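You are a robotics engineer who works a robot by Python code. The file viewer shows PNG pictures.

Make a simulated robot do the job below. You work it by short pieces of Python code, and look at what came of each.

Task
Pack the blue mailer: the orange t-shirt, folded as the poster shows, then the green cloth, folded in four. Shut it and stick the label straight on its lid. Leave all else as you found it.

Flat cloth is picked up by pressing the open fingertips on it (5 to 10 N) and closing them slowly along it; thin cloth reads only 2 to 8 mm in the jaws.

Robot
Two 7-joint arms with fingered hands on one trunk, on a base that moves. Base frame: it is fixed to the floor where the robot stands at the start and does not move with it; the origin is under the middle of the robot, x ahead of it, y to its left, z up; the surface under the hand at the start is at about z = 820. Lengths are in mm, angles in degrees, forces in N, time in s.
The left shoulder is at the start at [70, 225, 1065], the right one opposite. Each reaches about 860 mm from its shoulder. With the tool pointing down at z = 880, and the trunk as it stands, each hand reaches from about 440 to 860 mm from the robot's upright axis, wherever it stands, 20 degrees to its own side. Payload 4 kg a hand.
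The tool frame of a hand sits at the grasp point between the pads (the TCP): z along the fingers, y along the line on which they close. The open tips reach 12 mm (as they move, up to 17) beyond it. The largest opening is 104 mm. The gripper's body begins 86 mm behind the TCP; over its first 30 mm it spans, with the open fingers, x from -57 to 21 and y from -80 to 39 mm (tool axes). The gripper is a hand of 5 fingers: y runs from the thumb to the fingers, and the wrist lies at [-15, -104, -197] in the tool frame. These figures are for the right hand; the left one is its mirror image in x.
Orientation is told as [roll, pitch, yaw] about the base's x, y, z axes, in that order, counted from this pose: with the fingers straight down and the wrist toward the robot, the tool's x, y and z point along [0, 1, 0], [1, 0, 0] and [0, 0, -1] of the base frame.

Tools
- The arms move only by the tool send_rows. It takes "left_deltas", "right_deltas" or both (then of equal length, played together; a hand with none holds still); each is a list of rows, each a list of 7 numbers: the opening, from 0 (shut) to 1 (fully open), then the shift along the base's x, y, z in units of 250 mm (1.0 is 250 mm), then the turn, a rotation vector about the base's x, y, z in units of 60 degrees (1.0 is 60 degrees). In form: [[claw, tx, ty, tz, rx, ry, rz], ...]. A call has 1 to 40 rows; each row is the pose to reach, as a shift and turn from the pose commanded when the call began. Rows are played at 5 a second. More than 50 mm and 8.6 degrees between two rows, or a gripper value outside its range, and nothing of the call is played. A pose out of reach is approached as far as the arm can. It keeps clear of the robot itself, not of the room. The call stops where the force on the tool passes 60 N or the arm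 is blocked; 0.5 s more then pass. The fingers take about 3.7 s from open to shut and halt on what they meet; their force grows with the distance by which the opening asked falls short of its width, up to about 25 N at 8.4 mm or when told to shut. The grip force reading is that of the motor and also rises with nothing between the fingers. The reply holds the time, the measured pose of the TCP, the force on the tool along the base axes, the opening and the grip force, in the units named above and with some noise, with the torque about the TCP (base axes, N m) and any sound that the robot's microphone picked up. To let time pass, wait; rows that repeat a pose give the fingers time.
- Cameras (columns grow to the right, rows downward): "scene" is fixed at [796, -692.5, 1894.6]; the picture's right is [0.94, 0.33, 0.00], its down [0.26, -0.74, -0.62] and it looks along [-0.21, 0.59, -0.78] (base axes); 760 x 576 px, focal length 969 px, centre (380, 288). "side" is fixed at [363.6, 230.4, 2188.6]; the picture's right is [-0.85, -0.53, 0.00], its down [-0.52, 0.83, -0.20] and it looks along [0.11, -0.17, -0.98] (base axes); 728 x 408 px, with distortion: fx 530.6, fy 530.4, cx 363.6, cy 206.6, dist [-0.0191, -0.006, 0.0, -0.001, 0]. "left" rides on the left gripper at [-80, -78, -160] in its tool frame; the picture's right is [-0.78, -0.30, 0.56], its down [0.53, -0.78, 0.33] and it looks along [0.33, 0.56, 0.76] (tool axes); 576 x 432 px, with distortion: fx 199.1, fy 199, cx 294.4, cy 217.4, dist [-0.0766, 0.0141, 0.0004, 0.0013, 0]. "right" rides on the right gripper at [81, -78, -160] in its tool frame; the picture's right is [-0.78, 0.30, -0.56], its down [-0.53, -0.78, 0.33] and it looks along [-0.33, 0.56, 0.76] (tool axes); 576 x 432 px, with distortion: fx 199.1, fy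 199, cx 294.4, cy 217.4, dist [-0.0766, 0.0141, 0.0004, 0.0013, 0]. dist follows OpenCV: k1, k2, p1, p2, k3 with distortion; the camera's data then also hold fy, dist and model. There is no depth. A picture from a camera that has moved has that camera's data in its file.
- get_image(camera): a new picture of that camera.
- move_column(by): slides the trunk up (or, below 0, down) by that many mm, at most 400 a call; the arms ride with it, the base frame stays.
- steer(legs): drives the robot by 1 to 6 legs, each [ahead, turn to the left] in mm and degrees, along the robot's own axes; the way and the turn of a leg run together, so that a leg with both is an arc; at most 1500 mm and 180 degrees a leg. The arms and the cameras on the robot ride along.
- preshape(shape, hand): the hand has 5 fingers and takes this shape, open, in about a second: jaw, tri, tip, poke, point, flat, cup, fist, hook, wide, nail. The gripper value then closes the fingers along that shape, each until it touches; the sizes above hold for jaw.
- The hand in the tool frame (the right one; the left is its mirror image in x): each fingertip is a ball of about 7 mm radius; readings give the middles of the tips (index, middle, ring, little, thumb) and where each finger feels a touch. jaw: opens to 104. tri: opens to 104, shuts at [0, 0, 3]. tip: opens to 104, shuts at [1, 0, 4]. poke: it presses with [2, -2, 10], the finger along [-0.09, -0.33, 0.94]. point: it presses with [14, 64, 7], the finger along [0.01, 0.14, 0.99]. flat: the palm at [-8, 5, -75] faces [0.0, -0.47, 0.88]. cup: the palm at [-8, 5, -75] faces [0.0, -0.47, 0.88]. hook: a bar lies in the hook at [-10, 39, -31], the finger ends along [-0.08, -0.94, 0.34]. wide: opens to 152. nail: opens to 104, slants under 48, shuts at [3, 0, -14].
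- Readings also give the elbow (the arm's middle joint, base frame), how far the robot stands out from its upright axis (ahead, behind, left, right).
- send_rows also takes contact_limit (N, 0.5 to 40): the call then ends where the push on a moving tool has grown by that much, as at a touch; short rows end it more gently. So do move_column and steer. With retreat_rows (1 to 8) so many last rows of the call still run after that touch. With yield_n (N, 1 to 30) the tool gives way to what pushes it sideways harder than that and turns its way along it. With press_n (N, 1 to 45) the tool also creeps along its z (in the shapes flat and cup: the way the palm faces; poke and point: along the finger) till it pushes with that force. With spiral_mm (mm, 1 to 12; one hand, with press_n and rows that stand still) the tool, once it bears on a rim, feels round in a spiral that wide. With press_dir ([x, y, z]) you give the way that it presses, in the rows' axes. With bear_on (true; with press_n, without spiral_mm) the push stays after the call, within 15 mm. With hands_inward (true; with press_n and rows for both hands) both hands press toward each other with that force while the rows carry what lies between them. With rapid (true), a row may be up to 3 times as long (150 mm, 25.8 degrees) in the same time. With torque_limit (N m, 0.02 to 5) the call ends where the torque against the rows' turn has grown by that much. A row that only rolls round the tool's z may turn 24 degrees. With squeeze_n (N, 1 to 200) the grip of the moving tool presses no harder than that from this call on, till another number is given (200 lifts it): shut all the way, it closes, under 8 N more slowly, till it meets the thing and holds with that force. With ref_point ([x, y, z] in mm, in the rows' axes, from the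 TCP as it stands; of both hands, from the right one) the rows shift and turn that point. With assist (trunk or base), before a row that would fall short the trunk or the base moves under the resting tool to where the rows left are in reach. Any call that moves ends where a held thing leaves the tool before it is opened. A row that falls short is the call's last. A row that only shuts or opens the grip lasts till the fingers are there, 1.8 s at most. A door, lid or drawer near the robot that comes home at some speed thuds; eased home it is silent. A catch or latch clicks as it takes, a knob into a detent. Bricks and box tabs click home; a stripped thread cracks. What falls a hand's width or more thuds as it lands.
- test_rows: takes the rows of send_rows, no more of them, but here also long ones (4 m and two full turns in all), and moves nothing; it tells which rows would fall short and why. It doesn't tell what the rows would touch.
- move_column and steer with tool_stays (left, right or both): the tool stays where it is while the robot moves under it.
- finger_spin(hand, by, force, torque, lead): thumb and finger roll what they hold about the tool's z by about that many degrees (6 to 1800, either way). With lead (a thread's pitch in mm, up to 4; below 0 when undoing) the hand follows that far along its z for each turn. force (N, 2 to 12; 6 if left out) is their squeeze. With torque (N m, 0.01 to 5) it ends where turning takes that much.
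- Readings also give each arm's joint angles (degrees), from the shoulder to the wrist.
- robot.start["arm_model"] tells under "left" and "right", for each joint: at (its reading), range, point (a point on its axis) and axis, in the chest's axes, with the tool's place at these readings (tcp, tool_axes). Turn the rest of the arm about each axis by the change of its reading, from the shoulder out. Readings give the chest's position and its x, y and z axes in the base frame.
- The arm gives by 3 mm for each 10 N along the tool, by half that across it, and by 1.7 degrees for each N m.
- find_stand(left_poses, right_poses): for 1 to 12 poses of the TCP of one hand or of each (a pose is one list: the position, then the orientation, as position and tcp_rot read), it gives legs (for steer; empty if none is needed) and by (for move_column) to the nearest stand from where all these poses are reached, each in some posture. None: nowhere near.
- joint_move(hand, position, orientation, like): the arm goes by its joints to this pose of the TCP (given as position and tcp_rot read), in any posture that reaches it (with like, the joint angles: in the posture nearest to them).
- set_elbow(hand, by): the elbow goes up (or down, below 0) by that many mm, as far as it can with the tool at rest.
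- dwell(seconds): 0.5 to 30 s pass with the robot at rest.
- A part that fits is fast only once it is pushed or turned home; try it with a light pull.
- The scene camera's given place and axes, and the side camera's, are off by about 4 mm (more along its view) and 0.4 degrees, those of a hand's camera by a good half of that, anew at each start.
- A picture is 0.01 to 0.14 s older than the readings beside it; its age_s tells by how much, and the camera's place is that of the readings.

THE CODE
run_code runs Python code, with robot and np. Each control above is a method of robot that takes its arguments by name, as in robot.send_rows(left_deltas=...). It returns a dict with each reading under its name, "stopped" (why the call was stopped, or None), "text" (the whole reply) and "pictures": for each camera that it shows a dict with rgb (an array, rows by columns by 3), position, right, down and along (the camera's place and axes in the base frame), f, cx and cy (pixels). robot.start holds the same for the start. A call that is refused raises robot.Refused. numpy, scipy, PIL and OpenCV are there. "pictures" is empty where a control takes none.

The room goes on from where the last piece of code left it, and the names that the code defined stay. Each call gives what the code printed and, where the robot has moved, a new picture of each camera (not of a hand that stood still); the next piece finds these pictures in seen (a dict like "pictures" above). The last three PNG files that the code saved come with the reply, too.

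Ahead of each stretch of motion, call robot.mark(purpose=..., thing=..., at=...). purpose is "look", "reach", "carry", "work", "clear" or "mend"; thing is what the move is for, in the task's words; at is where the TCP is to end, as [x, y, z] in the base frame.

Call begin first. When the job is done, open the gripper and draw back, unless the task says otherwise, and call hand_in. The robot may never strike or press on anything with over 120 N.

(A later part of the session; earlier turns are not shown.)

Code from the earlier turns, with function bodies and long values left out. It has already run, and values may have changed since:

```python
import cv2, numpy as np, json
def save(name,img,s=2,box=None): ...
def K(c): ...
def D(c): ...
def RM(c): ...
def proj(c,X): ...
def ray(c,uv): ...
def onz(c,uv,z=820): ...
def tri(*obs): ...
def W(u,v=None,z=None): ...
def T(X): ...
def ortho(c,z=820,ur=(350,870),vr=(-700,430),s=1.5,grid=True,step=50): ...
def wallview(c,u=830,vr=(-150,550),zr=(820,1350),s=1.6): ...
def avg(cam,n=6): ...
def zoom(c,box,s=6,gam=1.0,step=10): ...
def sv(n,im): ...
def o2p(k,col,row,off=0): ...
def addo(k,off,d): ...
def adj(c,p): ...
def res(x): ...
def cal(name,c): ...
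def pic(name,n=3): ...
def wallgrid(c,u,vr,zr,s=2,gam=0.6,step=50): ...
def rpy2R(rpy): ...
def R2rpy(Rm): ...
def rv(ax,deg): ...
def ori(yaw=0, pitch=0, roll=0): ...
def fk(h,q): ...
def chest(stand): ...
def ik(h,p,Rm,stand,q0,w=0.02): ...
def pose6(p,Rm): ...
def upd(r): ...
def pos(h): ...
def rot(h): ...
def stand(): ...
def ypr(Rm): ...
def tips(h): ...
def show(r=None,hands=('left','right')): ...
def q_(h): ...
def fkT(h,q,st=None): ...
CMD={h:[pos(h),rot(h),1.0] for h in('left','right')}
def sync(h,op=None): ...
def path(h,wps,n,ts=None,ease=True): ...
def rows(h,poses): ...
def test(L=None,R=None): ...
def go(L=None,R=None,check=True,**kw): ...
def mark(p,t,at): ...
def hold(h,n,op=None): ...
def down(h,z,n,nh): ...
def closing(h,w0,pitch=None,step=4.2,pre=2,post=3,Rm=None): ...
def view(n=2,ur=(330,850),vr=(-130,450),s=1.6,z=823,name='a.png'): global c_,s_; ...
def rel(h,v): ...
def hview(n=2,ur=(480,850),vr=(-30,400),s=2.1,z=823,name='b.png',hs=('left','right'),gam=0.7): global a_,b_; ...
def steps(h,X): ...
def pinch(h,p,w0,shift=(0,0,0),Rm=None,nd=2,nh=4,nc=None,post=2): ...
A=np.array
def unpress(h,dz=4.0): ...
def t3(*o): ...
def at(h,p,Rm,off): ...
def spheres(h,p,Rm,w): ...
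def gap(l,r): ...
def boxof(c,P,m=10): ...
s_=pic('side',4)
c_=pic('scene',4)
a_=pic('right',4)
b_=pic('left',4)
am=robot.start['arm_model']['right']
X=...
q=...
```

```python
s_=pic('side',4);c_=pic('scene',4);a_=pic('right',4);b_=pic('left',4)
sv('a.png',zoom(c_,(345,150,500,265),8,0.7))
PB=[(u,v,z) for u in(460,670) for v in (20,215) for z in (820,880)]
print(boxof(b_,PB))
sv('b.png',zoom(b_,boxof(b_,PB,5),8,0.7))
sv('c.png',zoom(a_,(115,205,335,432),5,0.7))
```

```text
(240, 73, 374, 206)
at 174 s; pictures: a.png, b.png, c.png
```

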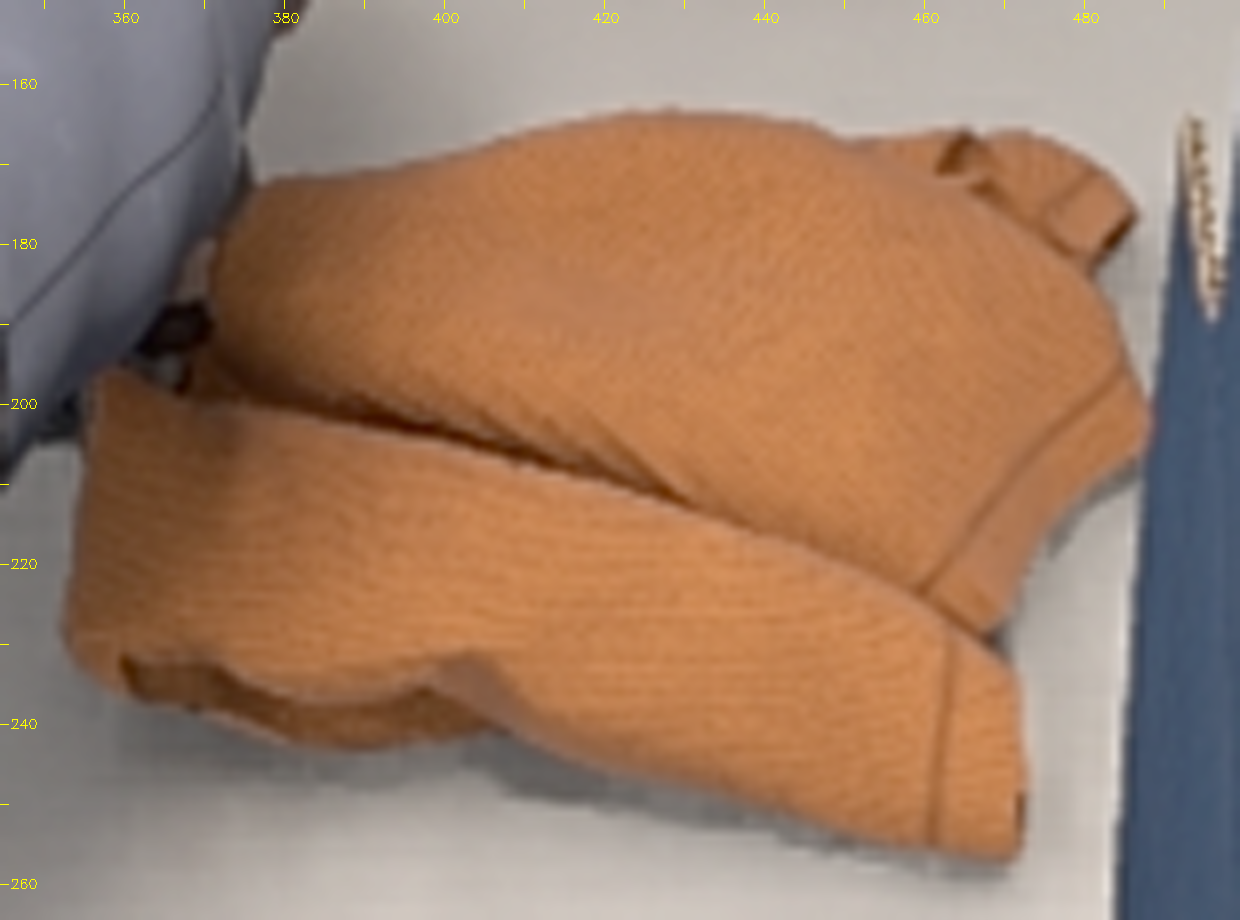

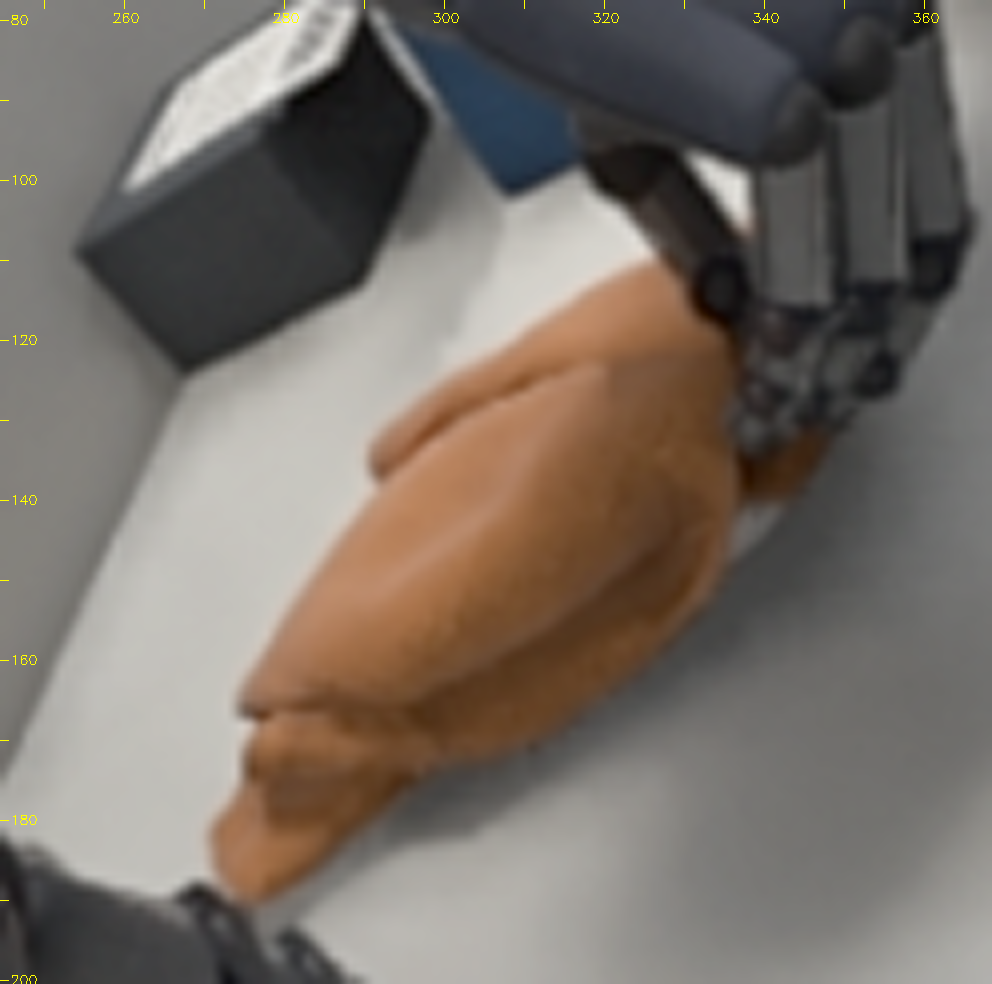

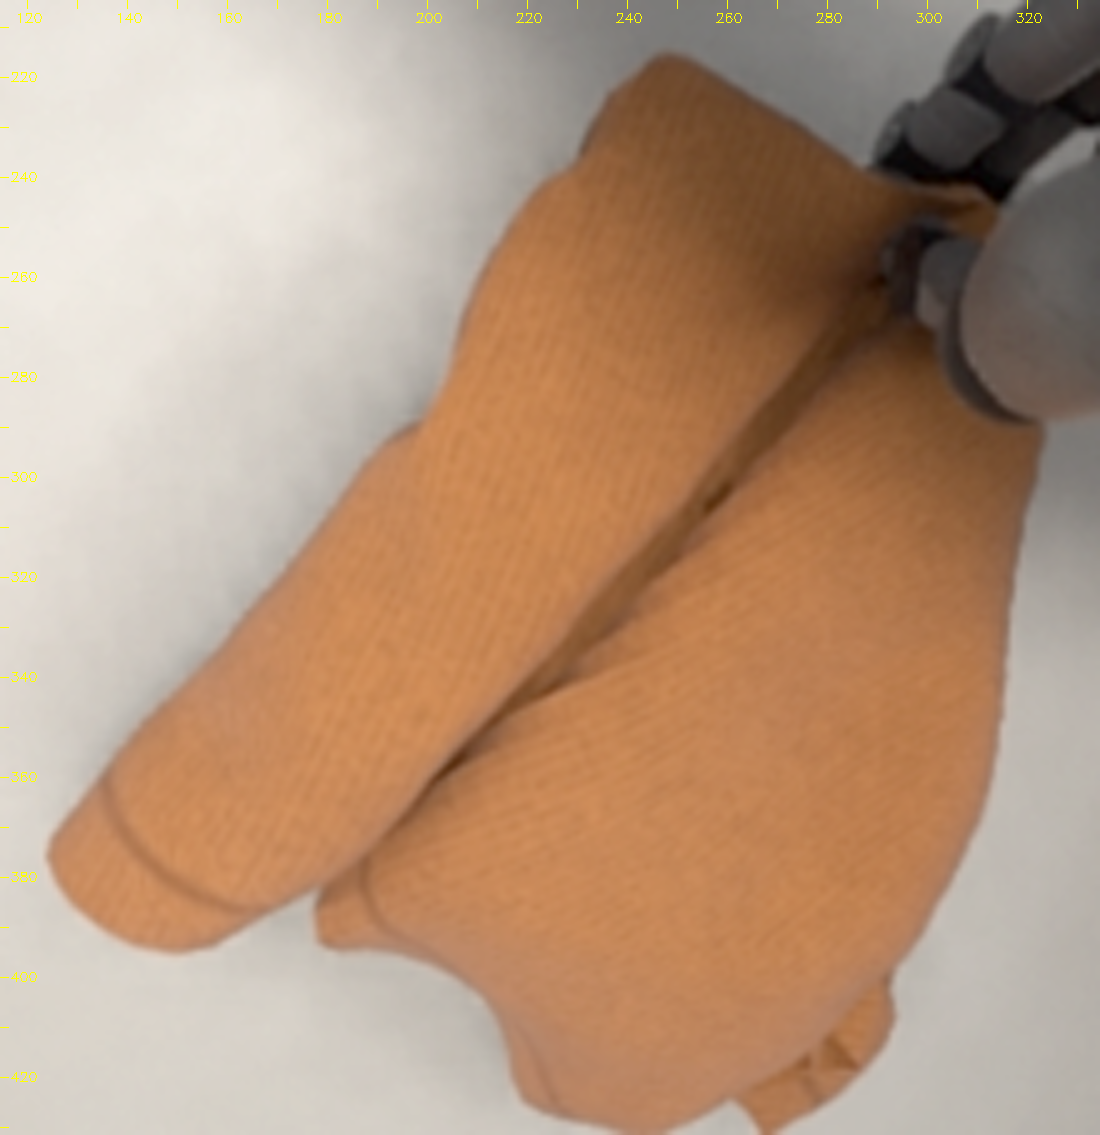

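```python
mark('mend','orange t-shirt',(590,-5,955))
XR=path('right',[((478,100,864),None,14),((474,100,866),None,28)],4,ease=False)
CMD['right']=list(XR[-1]); XR2=path('right',[((462,98,905),ori(170,-16),36),((490,60,955),ori(125,-5),42),((590,-5,955),ori(70,5),44)],18,ts=[3.5,10,18],ease=False)
sync('right',0); XR+=XR2
XL=hold('left',6)+path('left',[((590,265,955),ori(-70,5),44)],16)
print(steps('right',XR),steps('left',XL),min(gap((a[0],a[1],a[2]*104),(b[0],b[1],b[2]*104))[0] for a,b in zip(XL,XR)))
r=go(XL,XR)
view(2,(380,830),(-130,330),1.8,835)
hview(2,(400,760),(-60,260),2.4,835)
```

```text
(np.float64(19.0), np.float64(7.1)) (np.float64(14.9), np.float64(1.0)) 133.5
test: every row is in reach
t 178.5 stopped: None
  > left joints allow a turn about the tool's z of: [160.0, -200.0]
  > right joints allow a turn about the tool's z of: [180.0, -150.0]
stand [  63.3  176.6   -0.1 1142.6]
left [590.5 264.9 954.7] ypr [-70.3   4.9  -0.1] F [-0.7 -0.7  1.1] w 44.6 g 0.1 elbow [ 372.  615. 1064.] q [ 70.  44. -63. 103.  90. -65. -17.]
right [590.3  -4.9 954.7] ypr [70.   4.8  0.4] F [-1.1  1.6 -1.5] w 43.3 g 0.0 elbow [ 322. -318. 1161.] q [ 96.  58. -98. 101. 116. -51. -37.]
at 178 s; pictures: scene, right, left, side, a.png, b.png
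```

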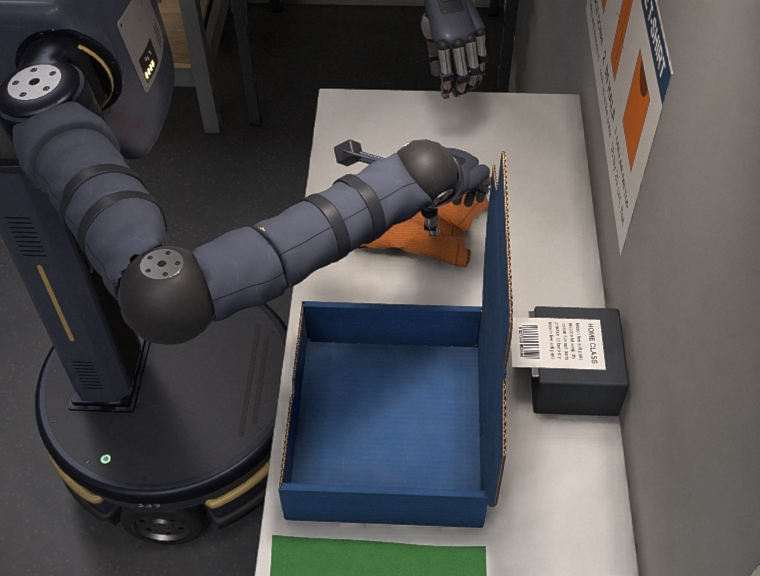

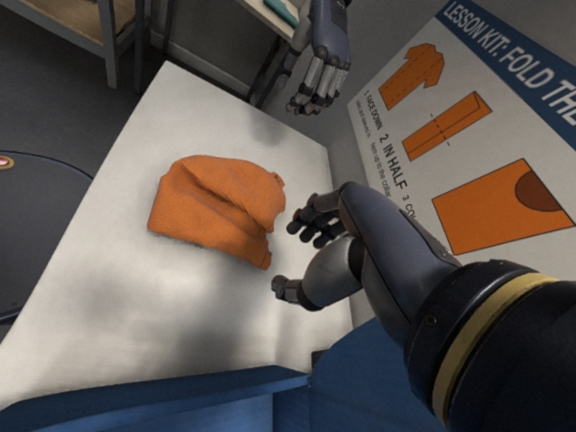

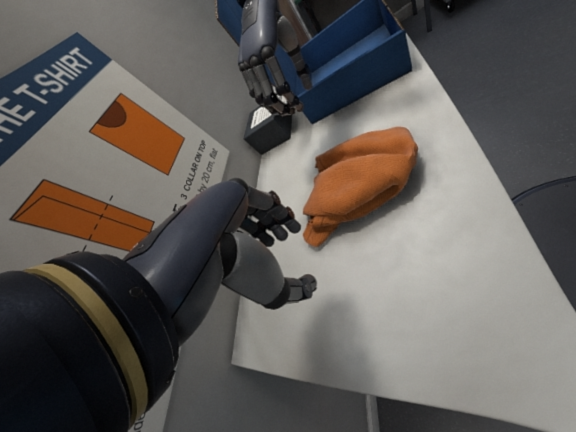

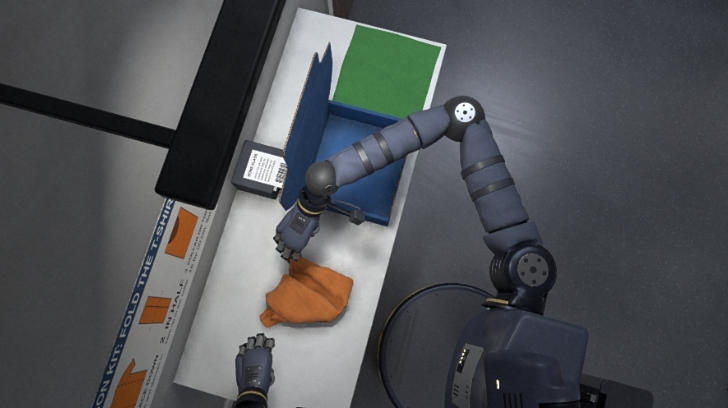

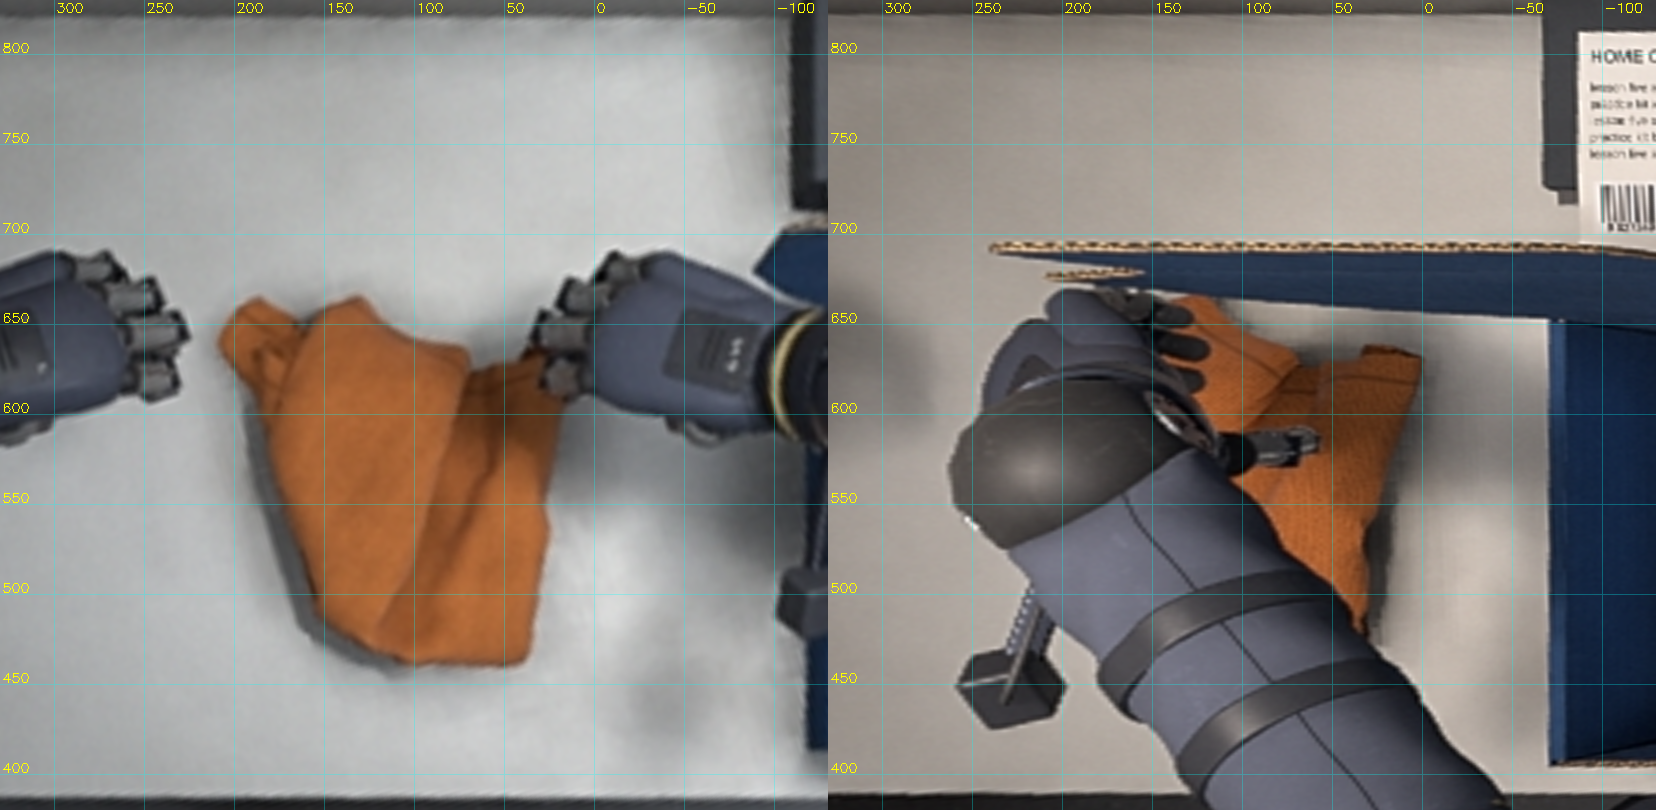

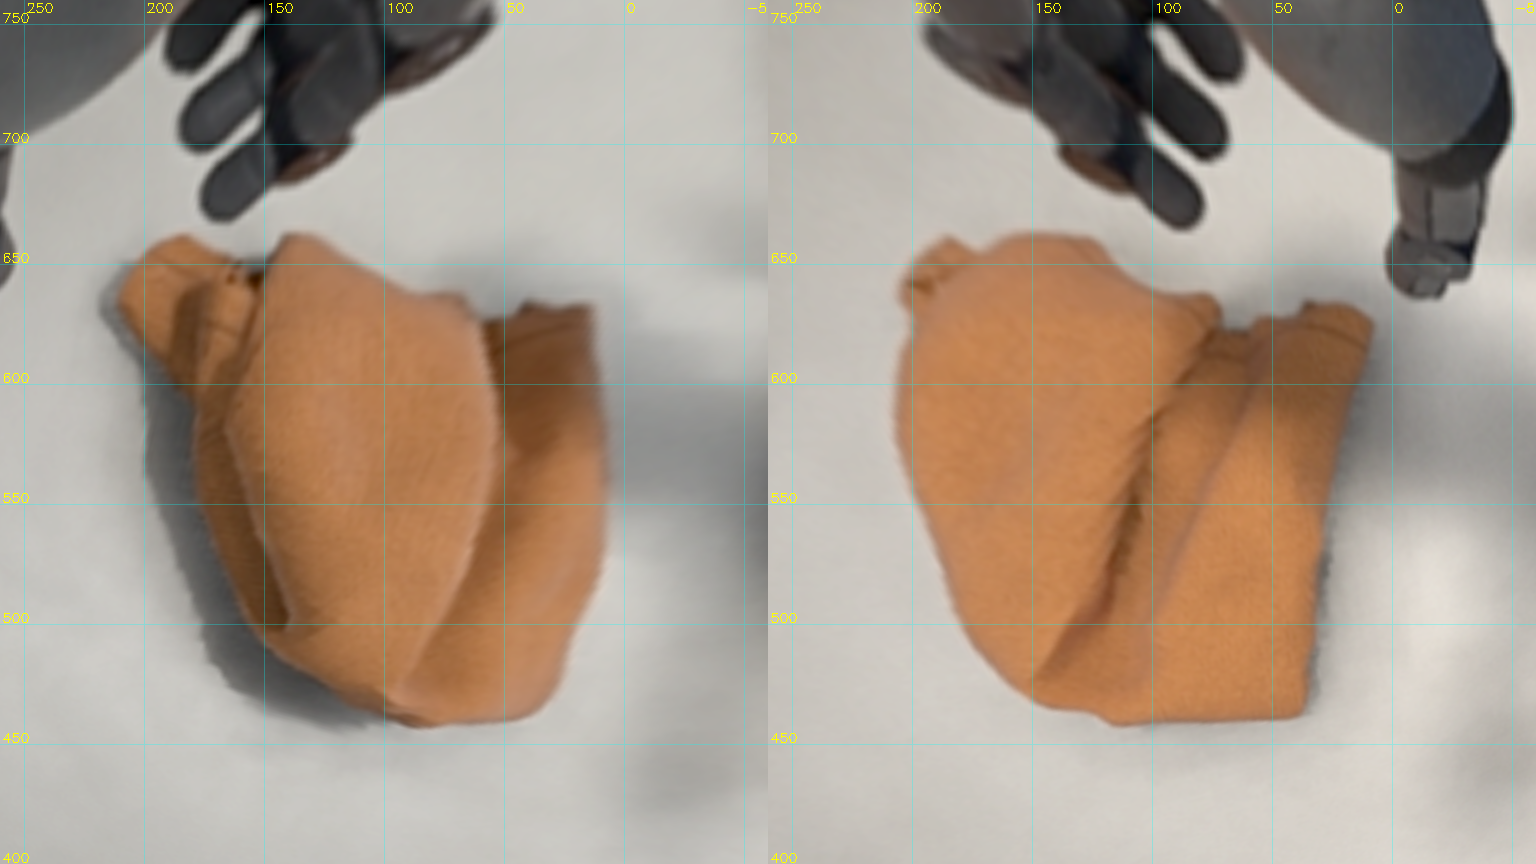

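```python
s_=pic('side',4);c_=pic('scene',4);a_=pic('right',4);b_=pic('left',4)
sv('a.png',zoom(a_,(140,145,300,280),8,0.7))
sv('b.png',zoom(b_,(295,118,430,258),8,0.7))
sv('c.png',np.hstack([zoom(s_,(252,250,362,335),9,0.7),cv2.resize(zoom(c_,(430,190,495,275),9,0.7),(585,765))]))
```

```text
at 178 s; pictures: a.png, b.png, c.png
```

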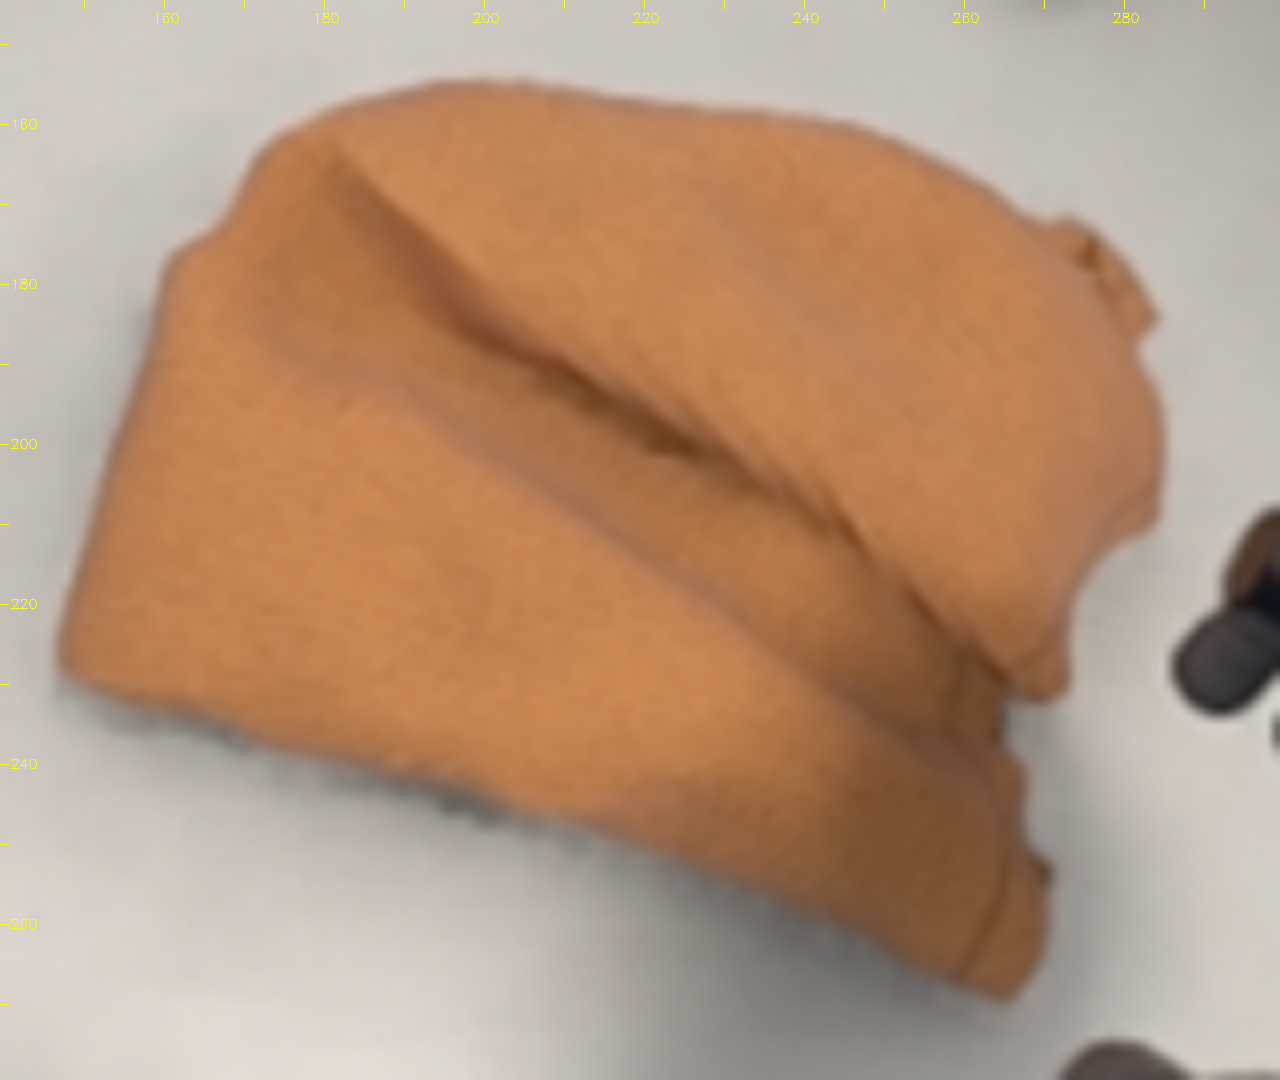

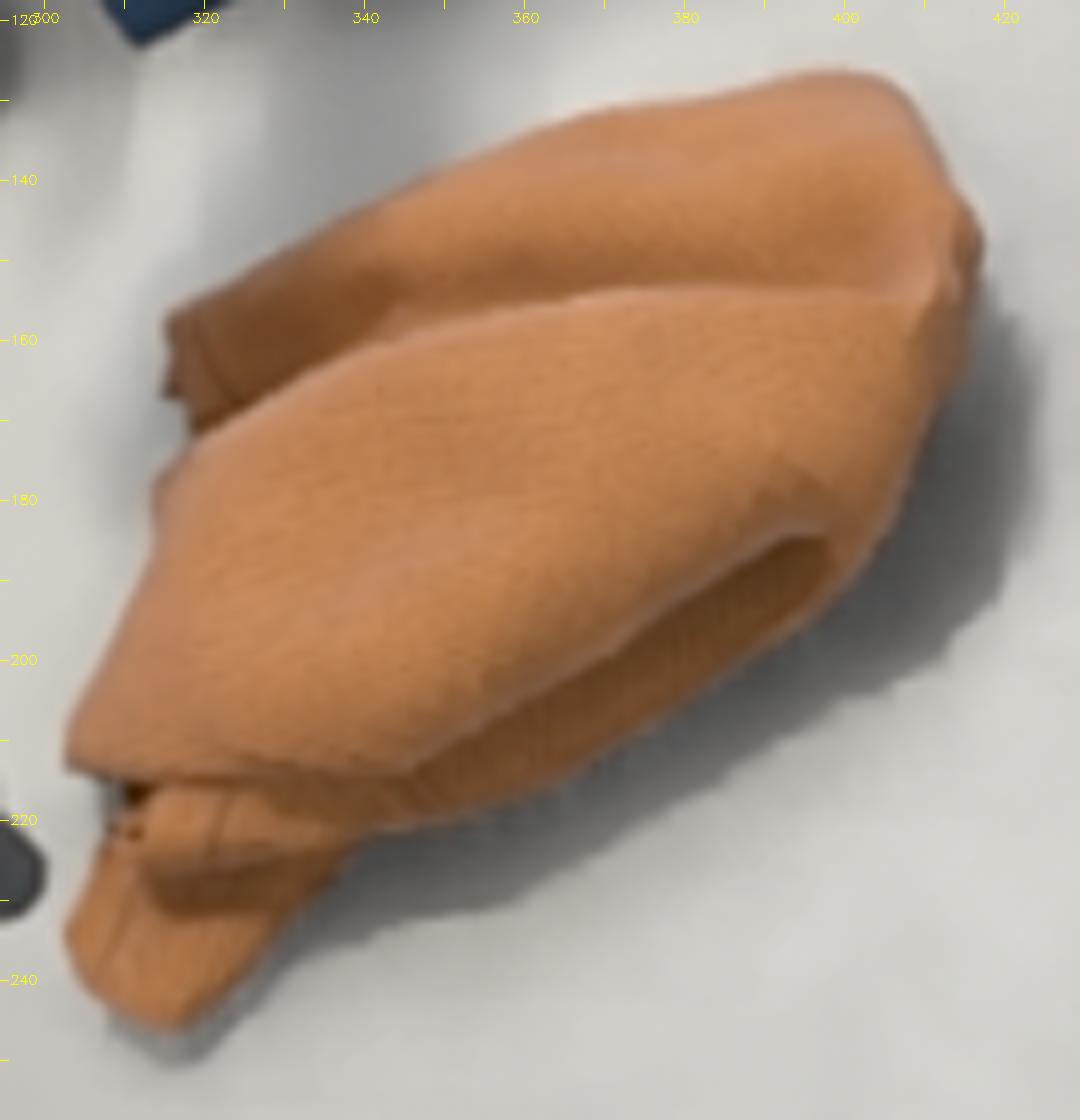

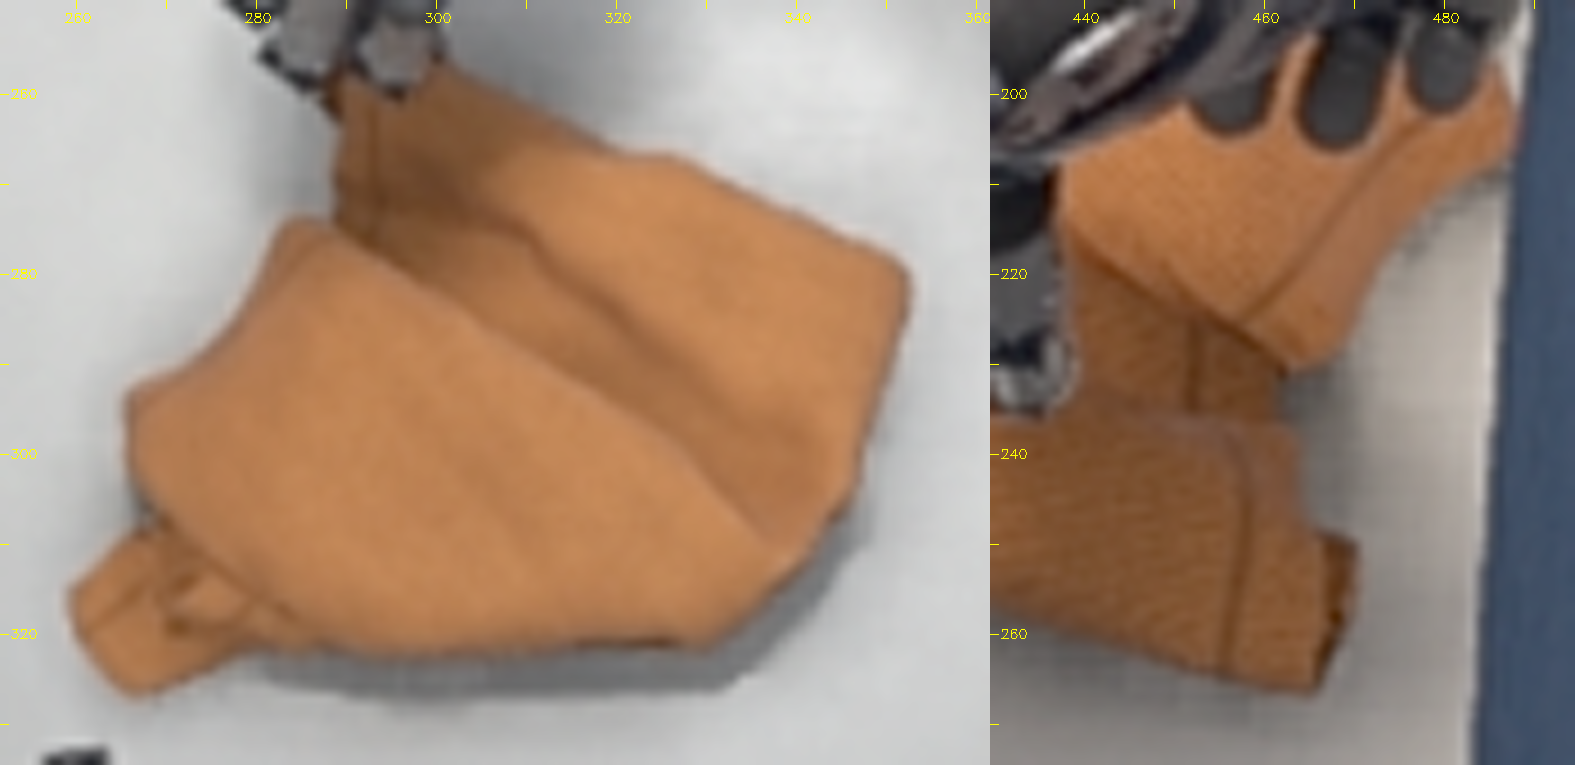

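```python
print('hem R'); t3((a_,(265,269)),(c_,(465.5,266))); t3((a_,(265,269)),(b_,(316,157)))
print('hem pleat'); t3((a_,(271,231)),(c_,(465,230)),(s_,(285,274)))
print('hem L'); t3((a_,(284,208)),(c_,(488,205)),(s_,(266,294))); t3((b_,(303,211)),(s_,(266,295)))
print('cuff tip'); t3((a_,(284,184)),(b_,(303,234)),(s_,(259,316)))
print('cuff left'); t3((b_,(315,246)),(s_,(267,326)))
print('upper piece'); t3((b_,(313,225)),(s_,(271,319)))
print('fold L'); t3((b_,(400,187)),(s_,(330,322)))
print('fold R'); t3((a_,(147,227)),(s_,(352,280)))
print('apex'); t3((a_,(181,162)),(s_,(338,312)),(b_,(410,155)))
print('L edge'); t3((b_,(346,214)),(s_,(290,322)))
```

```text
hem R
[632.3  13.  820.6] [0.2, 0.2]
[630.5  10.8 830.1] [2.9, 2.9]
hem pleat
[631.9  71.3 836.4] [2.4, 1.9, 0.7]
hem L
[666.2 132.4 825.7] [2.0, 1.6, 0.9]
[664.  134.1 831.8] [0.2, 0.2]
cuff tip
[662.2 185.9 835.2] [1.4, 2.5, 3.3]
cuff left
[639.5 207.4 830. ] [1.1, 1.1]
upper piece
[628.1 185.3 859.2] [1.5, 1.5]
fold L
[491.2 154.8 846.3] [3.1, 3.1]
fold R
[462.7  39.8 835.7] [1.0, 1.0]
apex
[474.2 125.6 868.5] [2.6, 0.6, 2.9]
L edge
[578.1 179.1 853.7] [5.0, 5.0]
at 178 s; pictures: none, as the robot has not moved
```

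```python
for yl in (-15,-30,-45):
    for yr in (45,60,75):
        print(yl,yr,gap((A([654,131,833.]),ori(yl,0),28),(A([616,28,833.]),ori(yr,0),40)),gap((A([654,131,833.]),ori(yl,0),28),(A([585,-15,915.]),ori(yr,0),40)))
for yl in (-35,-45,-55,-65):
    print(yl,[gap((A([650,28+d,833.]),ori(yl,0),5),(A([616,28,833.]),ori(-yl,0),40))[0] for d in (120,135,150)],[gap((A([616,28+d,833.]),ori(yl,0),5),(A([616,28,833.]),ori(-yl,0),5))[0] for d in (120,135,150)])
```

```text
-15 45 (np.float64(13.0), 28, 28) (np.float64(36.0), 28, 4)
-15 60 (np.float64(32.1), 28, 28) (np.float64(30.3), 28, 3)
-15 75 (np.float64(37.7), 3, 17) (np.float64(24.0), 28, 3)
-30 45 (np.float64(25.6), 28, 28) (np.float64(65.1), 28, 4)
-30 60 (np.float64(36.2), 2, 12) (np.float64(58.7), 28, 3)
-30 75 (np.float64(27.3), 2, 17) (np.float64(51.6), 28, 2)
-45 45 (np.float64(27.4), 2, 2) (np.float64(86.1), 4, 2)
-45 60 (np.float64(25.8), 2, 7) (np.float64(85.1), 28, 2)
-45 75 (np.float64(18.1), 2, 17) (np.float64(77.2), 28, 2)
-35 [np.float64(28.0), np.float64(41.9), np.float64(56.1)] [np.float64(20.8), np.float64(35.8), np.float64(50.8)]
-45 [np.float64(39.2), np.float64(52.9), np.float64(67.0)] [np.float64(39.4), np.float64(54.4), np.float64(69.4)]
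-55 [np.float64(33.4), np.float64(46.6), np.float64(60.4)] [np.float64(33.1), np.float64(48.1), np.float64(63.1)]
-65 [np.float64(29.7), np.float64(42.6), np.float64(56.2)] [np.float64(28.8), np.float64(43.8), np.float64(58.8)]
at 178 s; pictures: none, as the robot has not moved
```

```python
mark('mend','orange t-shirt',(613,30,835))
PL=A([654,128,840.]);PR=A([613,30,839.]);RL=ori(-28,2);RR=ori(50,2)
XL=path('left',[((640,175,915),ori(-40,3),32),((653,131,872),RL,29),(PL,RL,29)],14)
XR=path('right',[((603,18,900),ori(53,3),44),((612,29,868),RR,44),(PR,RR,44)],14)
print(steps('left',XL),steps('right',XR),min(gap((a[0],a[1],a[2]*104),(b[0],b[1],b[2]*104))[0] for a,b in zip(XL,XR)))
r=go(XL,XR)
print(tips('left'));print(tips('right'))
a_=pic('right',2);b_=pic('left',2)
sv('b.png',np.hstack([zoom(b_,(220,170,400,330),4.4,0.7),zoom(a_,(190,170,370,330),4.4,0.7)]))
```

```text
(np.float64(23.0), np.float64(4.4)) (np.float64(13.3), np.float64(2.7)) 33.7
test: every row is in reach
t 181.7 stopped: None
  > left joints allow a turn about the tool's z of: [100.0, -100.0]
  > right joints allow a turn about the tool's z of: [0.0, 0.0]
stand [  63.2  176.5   -0.1 1144.8]
left [654.9 127.5 840.4] ypr [-28.    2.1   0.1] F [-1.3 -0.6  0.8] w 30.8 g 0.1 elbow [ 429.  472. 1014.] q [ 65.  16. -76.  87.  40. -66.  44.]
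right [612.9  30.8 838.1] ypr [50.3  1.9  0. ] F [-2.2  1.2  0.4] w 43.3 g 0.1 elbow [ 364. -286. 1139.] q [  90.   49. -110.  102.   82.  -31.    5.]
[[670.7 112.7 837. ]
 [679.2 127.3 837.1]
 [687.2 141.3 840.9]
 [696.5 153.6 853.3]
 [634.  137.9 836. ]]
[[626.6  57.  835.3]
 [639.6  46.6 834.6]
 [653.7  34.3 838.1]
 [665.8  26.2 850.7]
 [594.3   9.  833.8]]
at 182 s; pictures: scene, right, left, side, b.png
```

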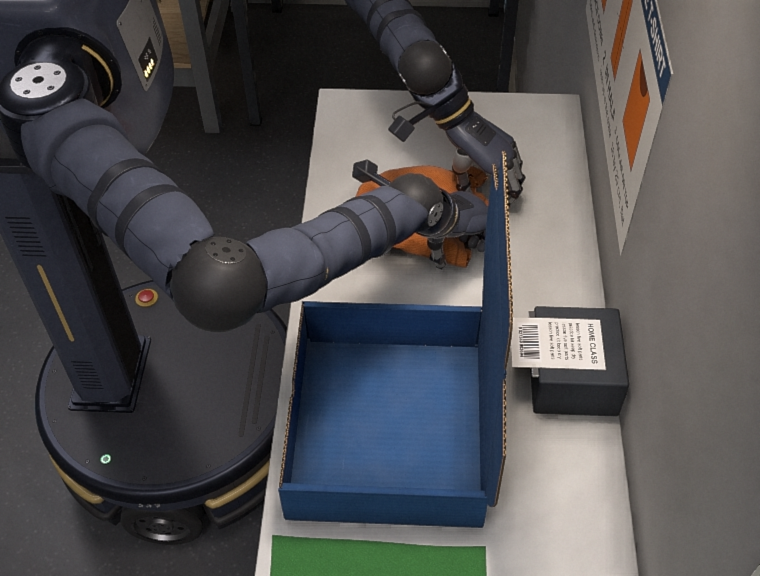

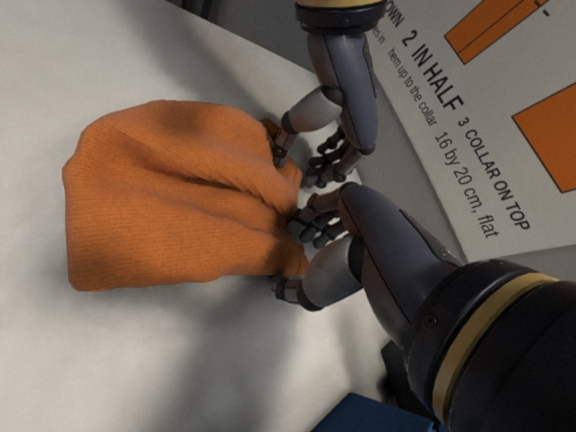

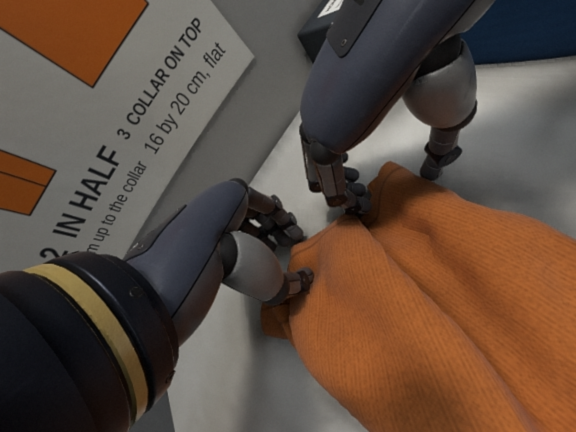

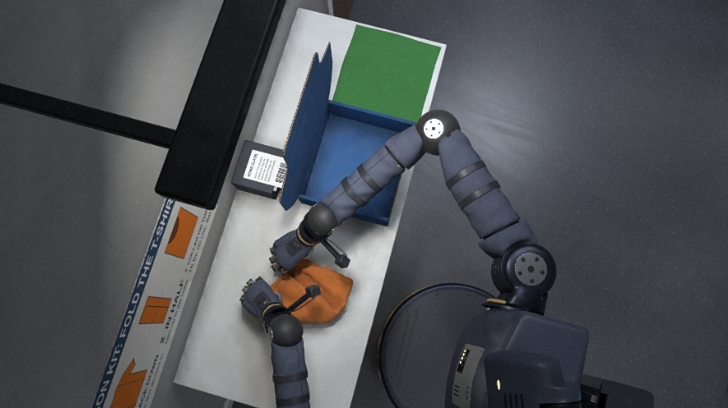

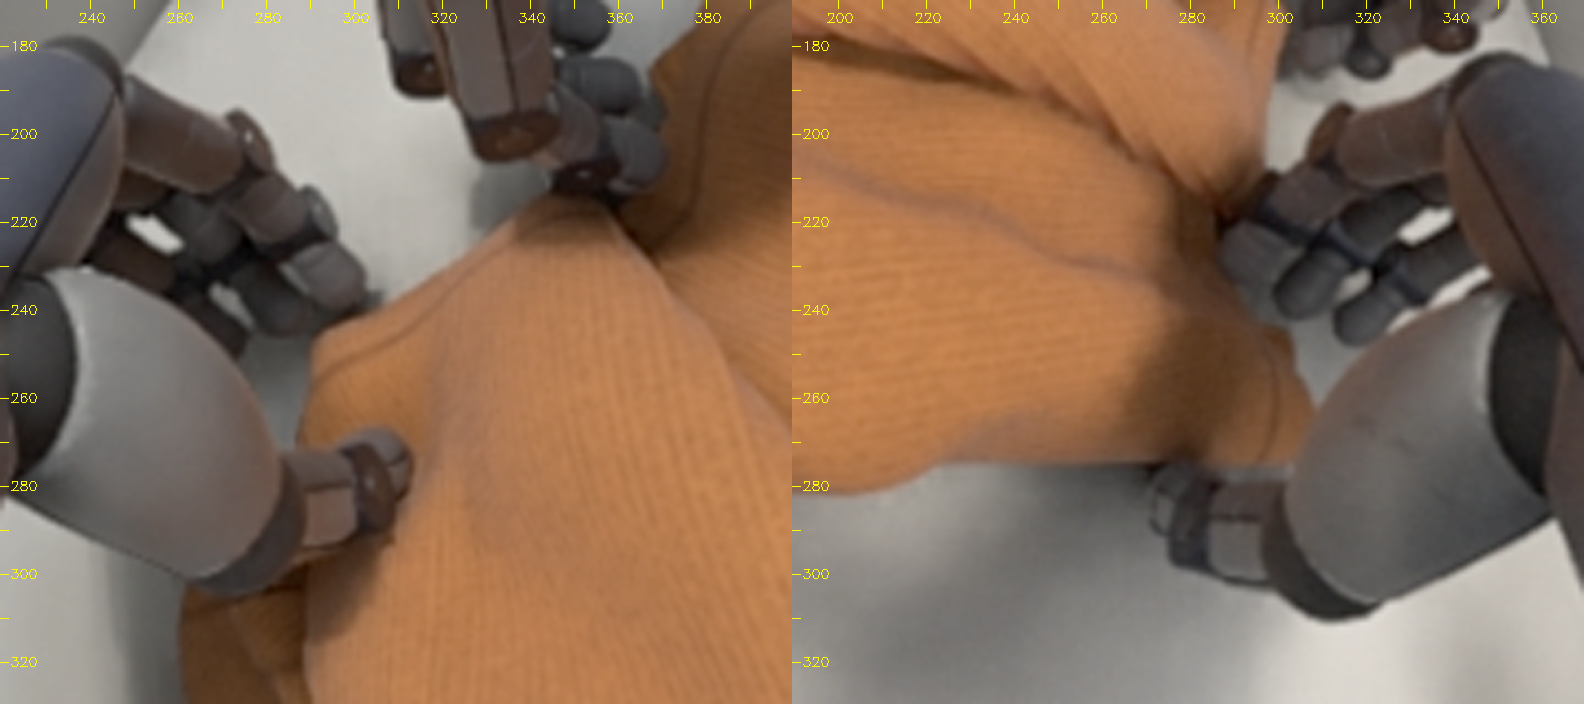

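```python
XL=pinch('left',(654,128,836),29,nc=9,nh=3);XR=pinch('right',(609,29,835),44,nc=9,nh=3)
r=go(XL,XR,check=False,press_n=7,press_dir=[0,0,-1])
a_=pic('right',2);b_=pic('left',2)
sv('b.png',np.hstack([zoom(b_,(220,170,400,330),4.4,0.7),zoom(a_,(190,170,370,330),4.4,0.7)]))
```

```text
t 187.0 stopped: None
  > left_mean force: [-0.41, -0.62, 6.0]
  > right_mean force: [-0.62, -1.19, 6.66]
  > left joints allow a turn about the tool's z of: [100.0, -100.0]
  > right joints allow a turn about the tool's z of: [0.0, 0.0]
stand [  61.   177.    -0.  1144.8]
left [653.7 128.3 831.6] ypr [-28.1   2.1   0.2] F [-0.5  0.2  7.2] w 5.9 g 25.0 elbow [ 427.  472. 1009.] q [ 64.  16. -76.  87.  39. -65.  44.]
right [608.4  31.3 831.4] ypr [50.4  2.5 -0.1] F [-2.  -1.8  7.7] w 9.0 g 25.2 elbow [ 361. -287. 1134.] q [  89.   49. -110.  102.   81.  -30.    6.]
at 187 s; pictures: scene, right, left, side, b.png
```

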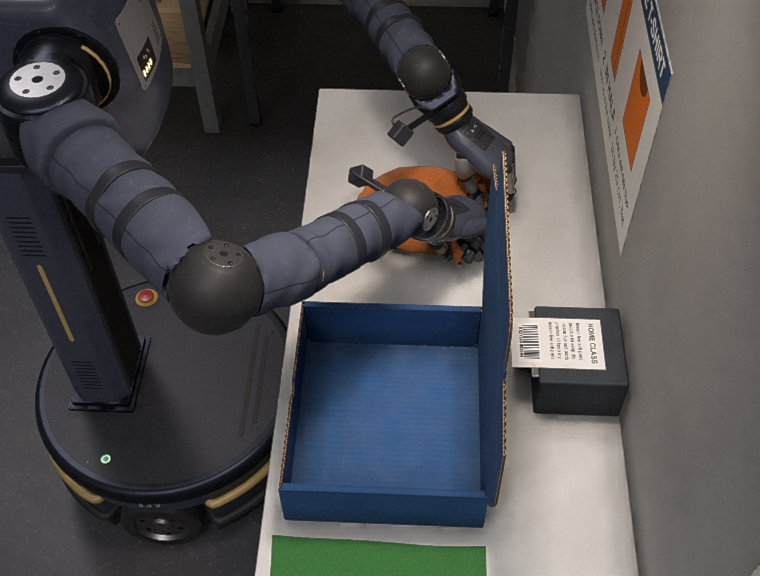

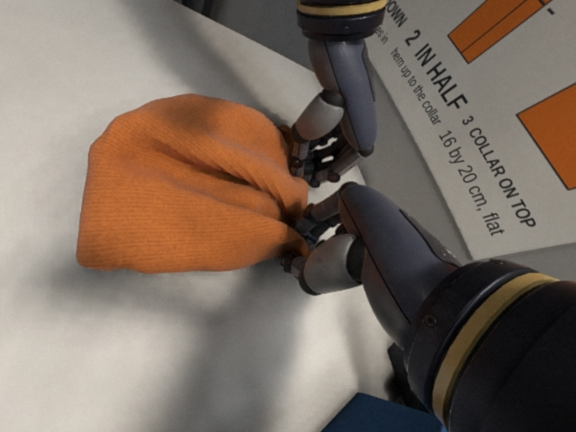

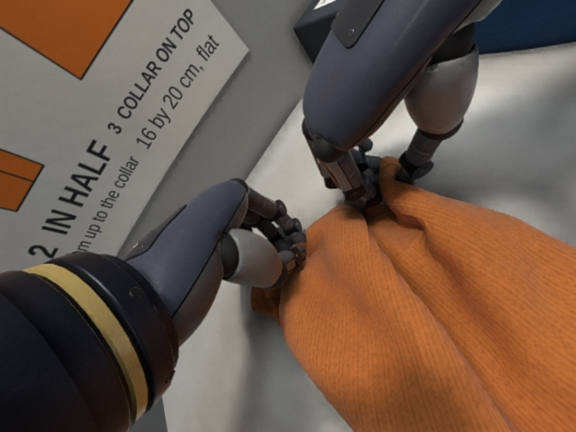

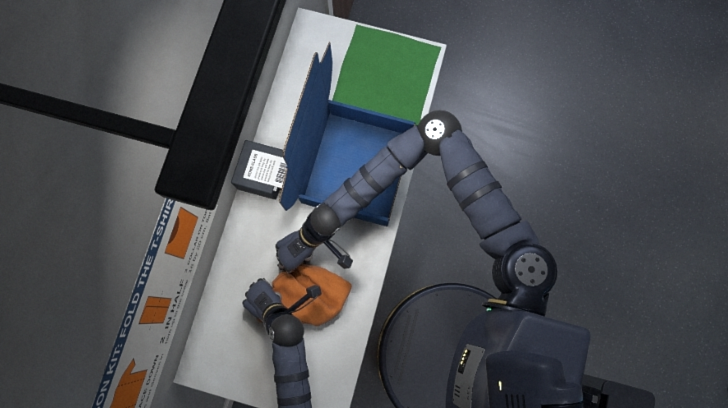

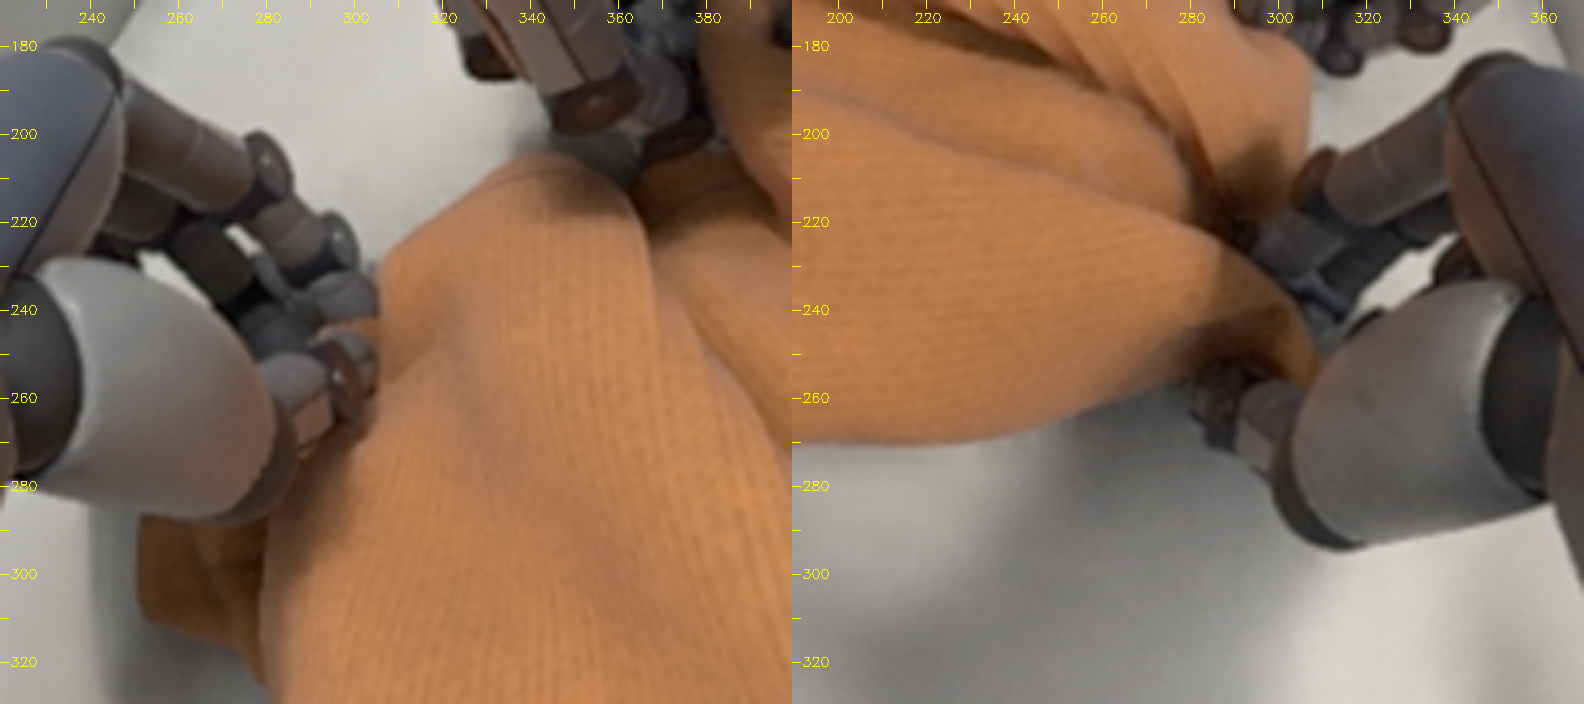

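```python
def armgap(h,X,Pts,every=2,q=None):
    q=q_(h) if q is None else q; out=[]
    for p,Rm,_ in X[::every]+[X[-1]]:
        q,e,pts=ik(h,p,Rm,stand(),q)
        seg=np.vstack([np.linspace(pts[1],pts[3],12),np.linspace(pts[3],pts[5],12)])
        d=np.linalg.norm(seg[:,None]-Pts[None],axis=2).min()-45
        S,rr=spheres(h,p,Rm,_*104); d2=(np.linalg.norm(S[:,None]-Pts[None],axis=2)-rr[:,None]).min()
        out.append((round(d),round(d2)))
    return out
LID=A([(650,v,z) for v in range(-377,-131,12) for z in range(899,1202,15)]+[(650,v,z) for v in list(range(-447,-377,12))+list(range(-63,-132,-12)) for z in range(960,1110,15)],float)
unpress('left');unpress('right')
XR=path('right',[((612,42,842),None,0),((655,108,846),ori(46,3),0),((722,150,848),ori(44,6),0)],14)
XL=path('left',[((656,143,842),None,0),((690,222,846),ori(-38,3),0),((738,271,848),ori(-44,6),0)],14)
print([round(np.linalg.norm(a[0]-b[0])) for a,b in zip(XL,XR)],min(gap((a[0],a[1],6),(b[0],b[1],9))[0] for a,b in zip(XL,XR)),armgap('right',XR,LID))
r=go(XL,XR)
view(2,(380,830),(-30,400),1.9,835)
hview(2,(480,830),(20,340),2.4,835)
```

```text
[108, 108, 109, 108, 108, 108, 109, 111, 113, 115, 117, 119, 121, 122] 37.1 [(56, 40), (53, 43), (51, 48), (53, 51), (51, 56), (46, 61), (41, 66), (40, 68)]
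test: every row is in reach
t 190.4 stopped: None
  > left joints allow a turn about the tool's z of: [60.0, -140.0]
  > right joints allow a turn about the tool's z of: [0.0, 0.0]
stand [  63.3  176.7   -0.1 1144.3]
left [739.5 271.1 847.8] ypr [-44.1   5.6   0. ] F [-1.4 -0.8  0.8] w 5.6 g 25.1 elbow [ 409.  548. 1035.] q [ 67.  30. -70.  72.  73. -49.  -7.]
right [722.  148.7 845.1] ypr [43.9  5.4  0.4] F [-2.2  2.4  0.3] w 7.4 g 25.0 elbow [ 440. -167. 1116.] q [  86.   24. -104.   74.   82.  -32.   12.]
at 191 s; pictures: scene, right, left, side, a.png, b.png
```

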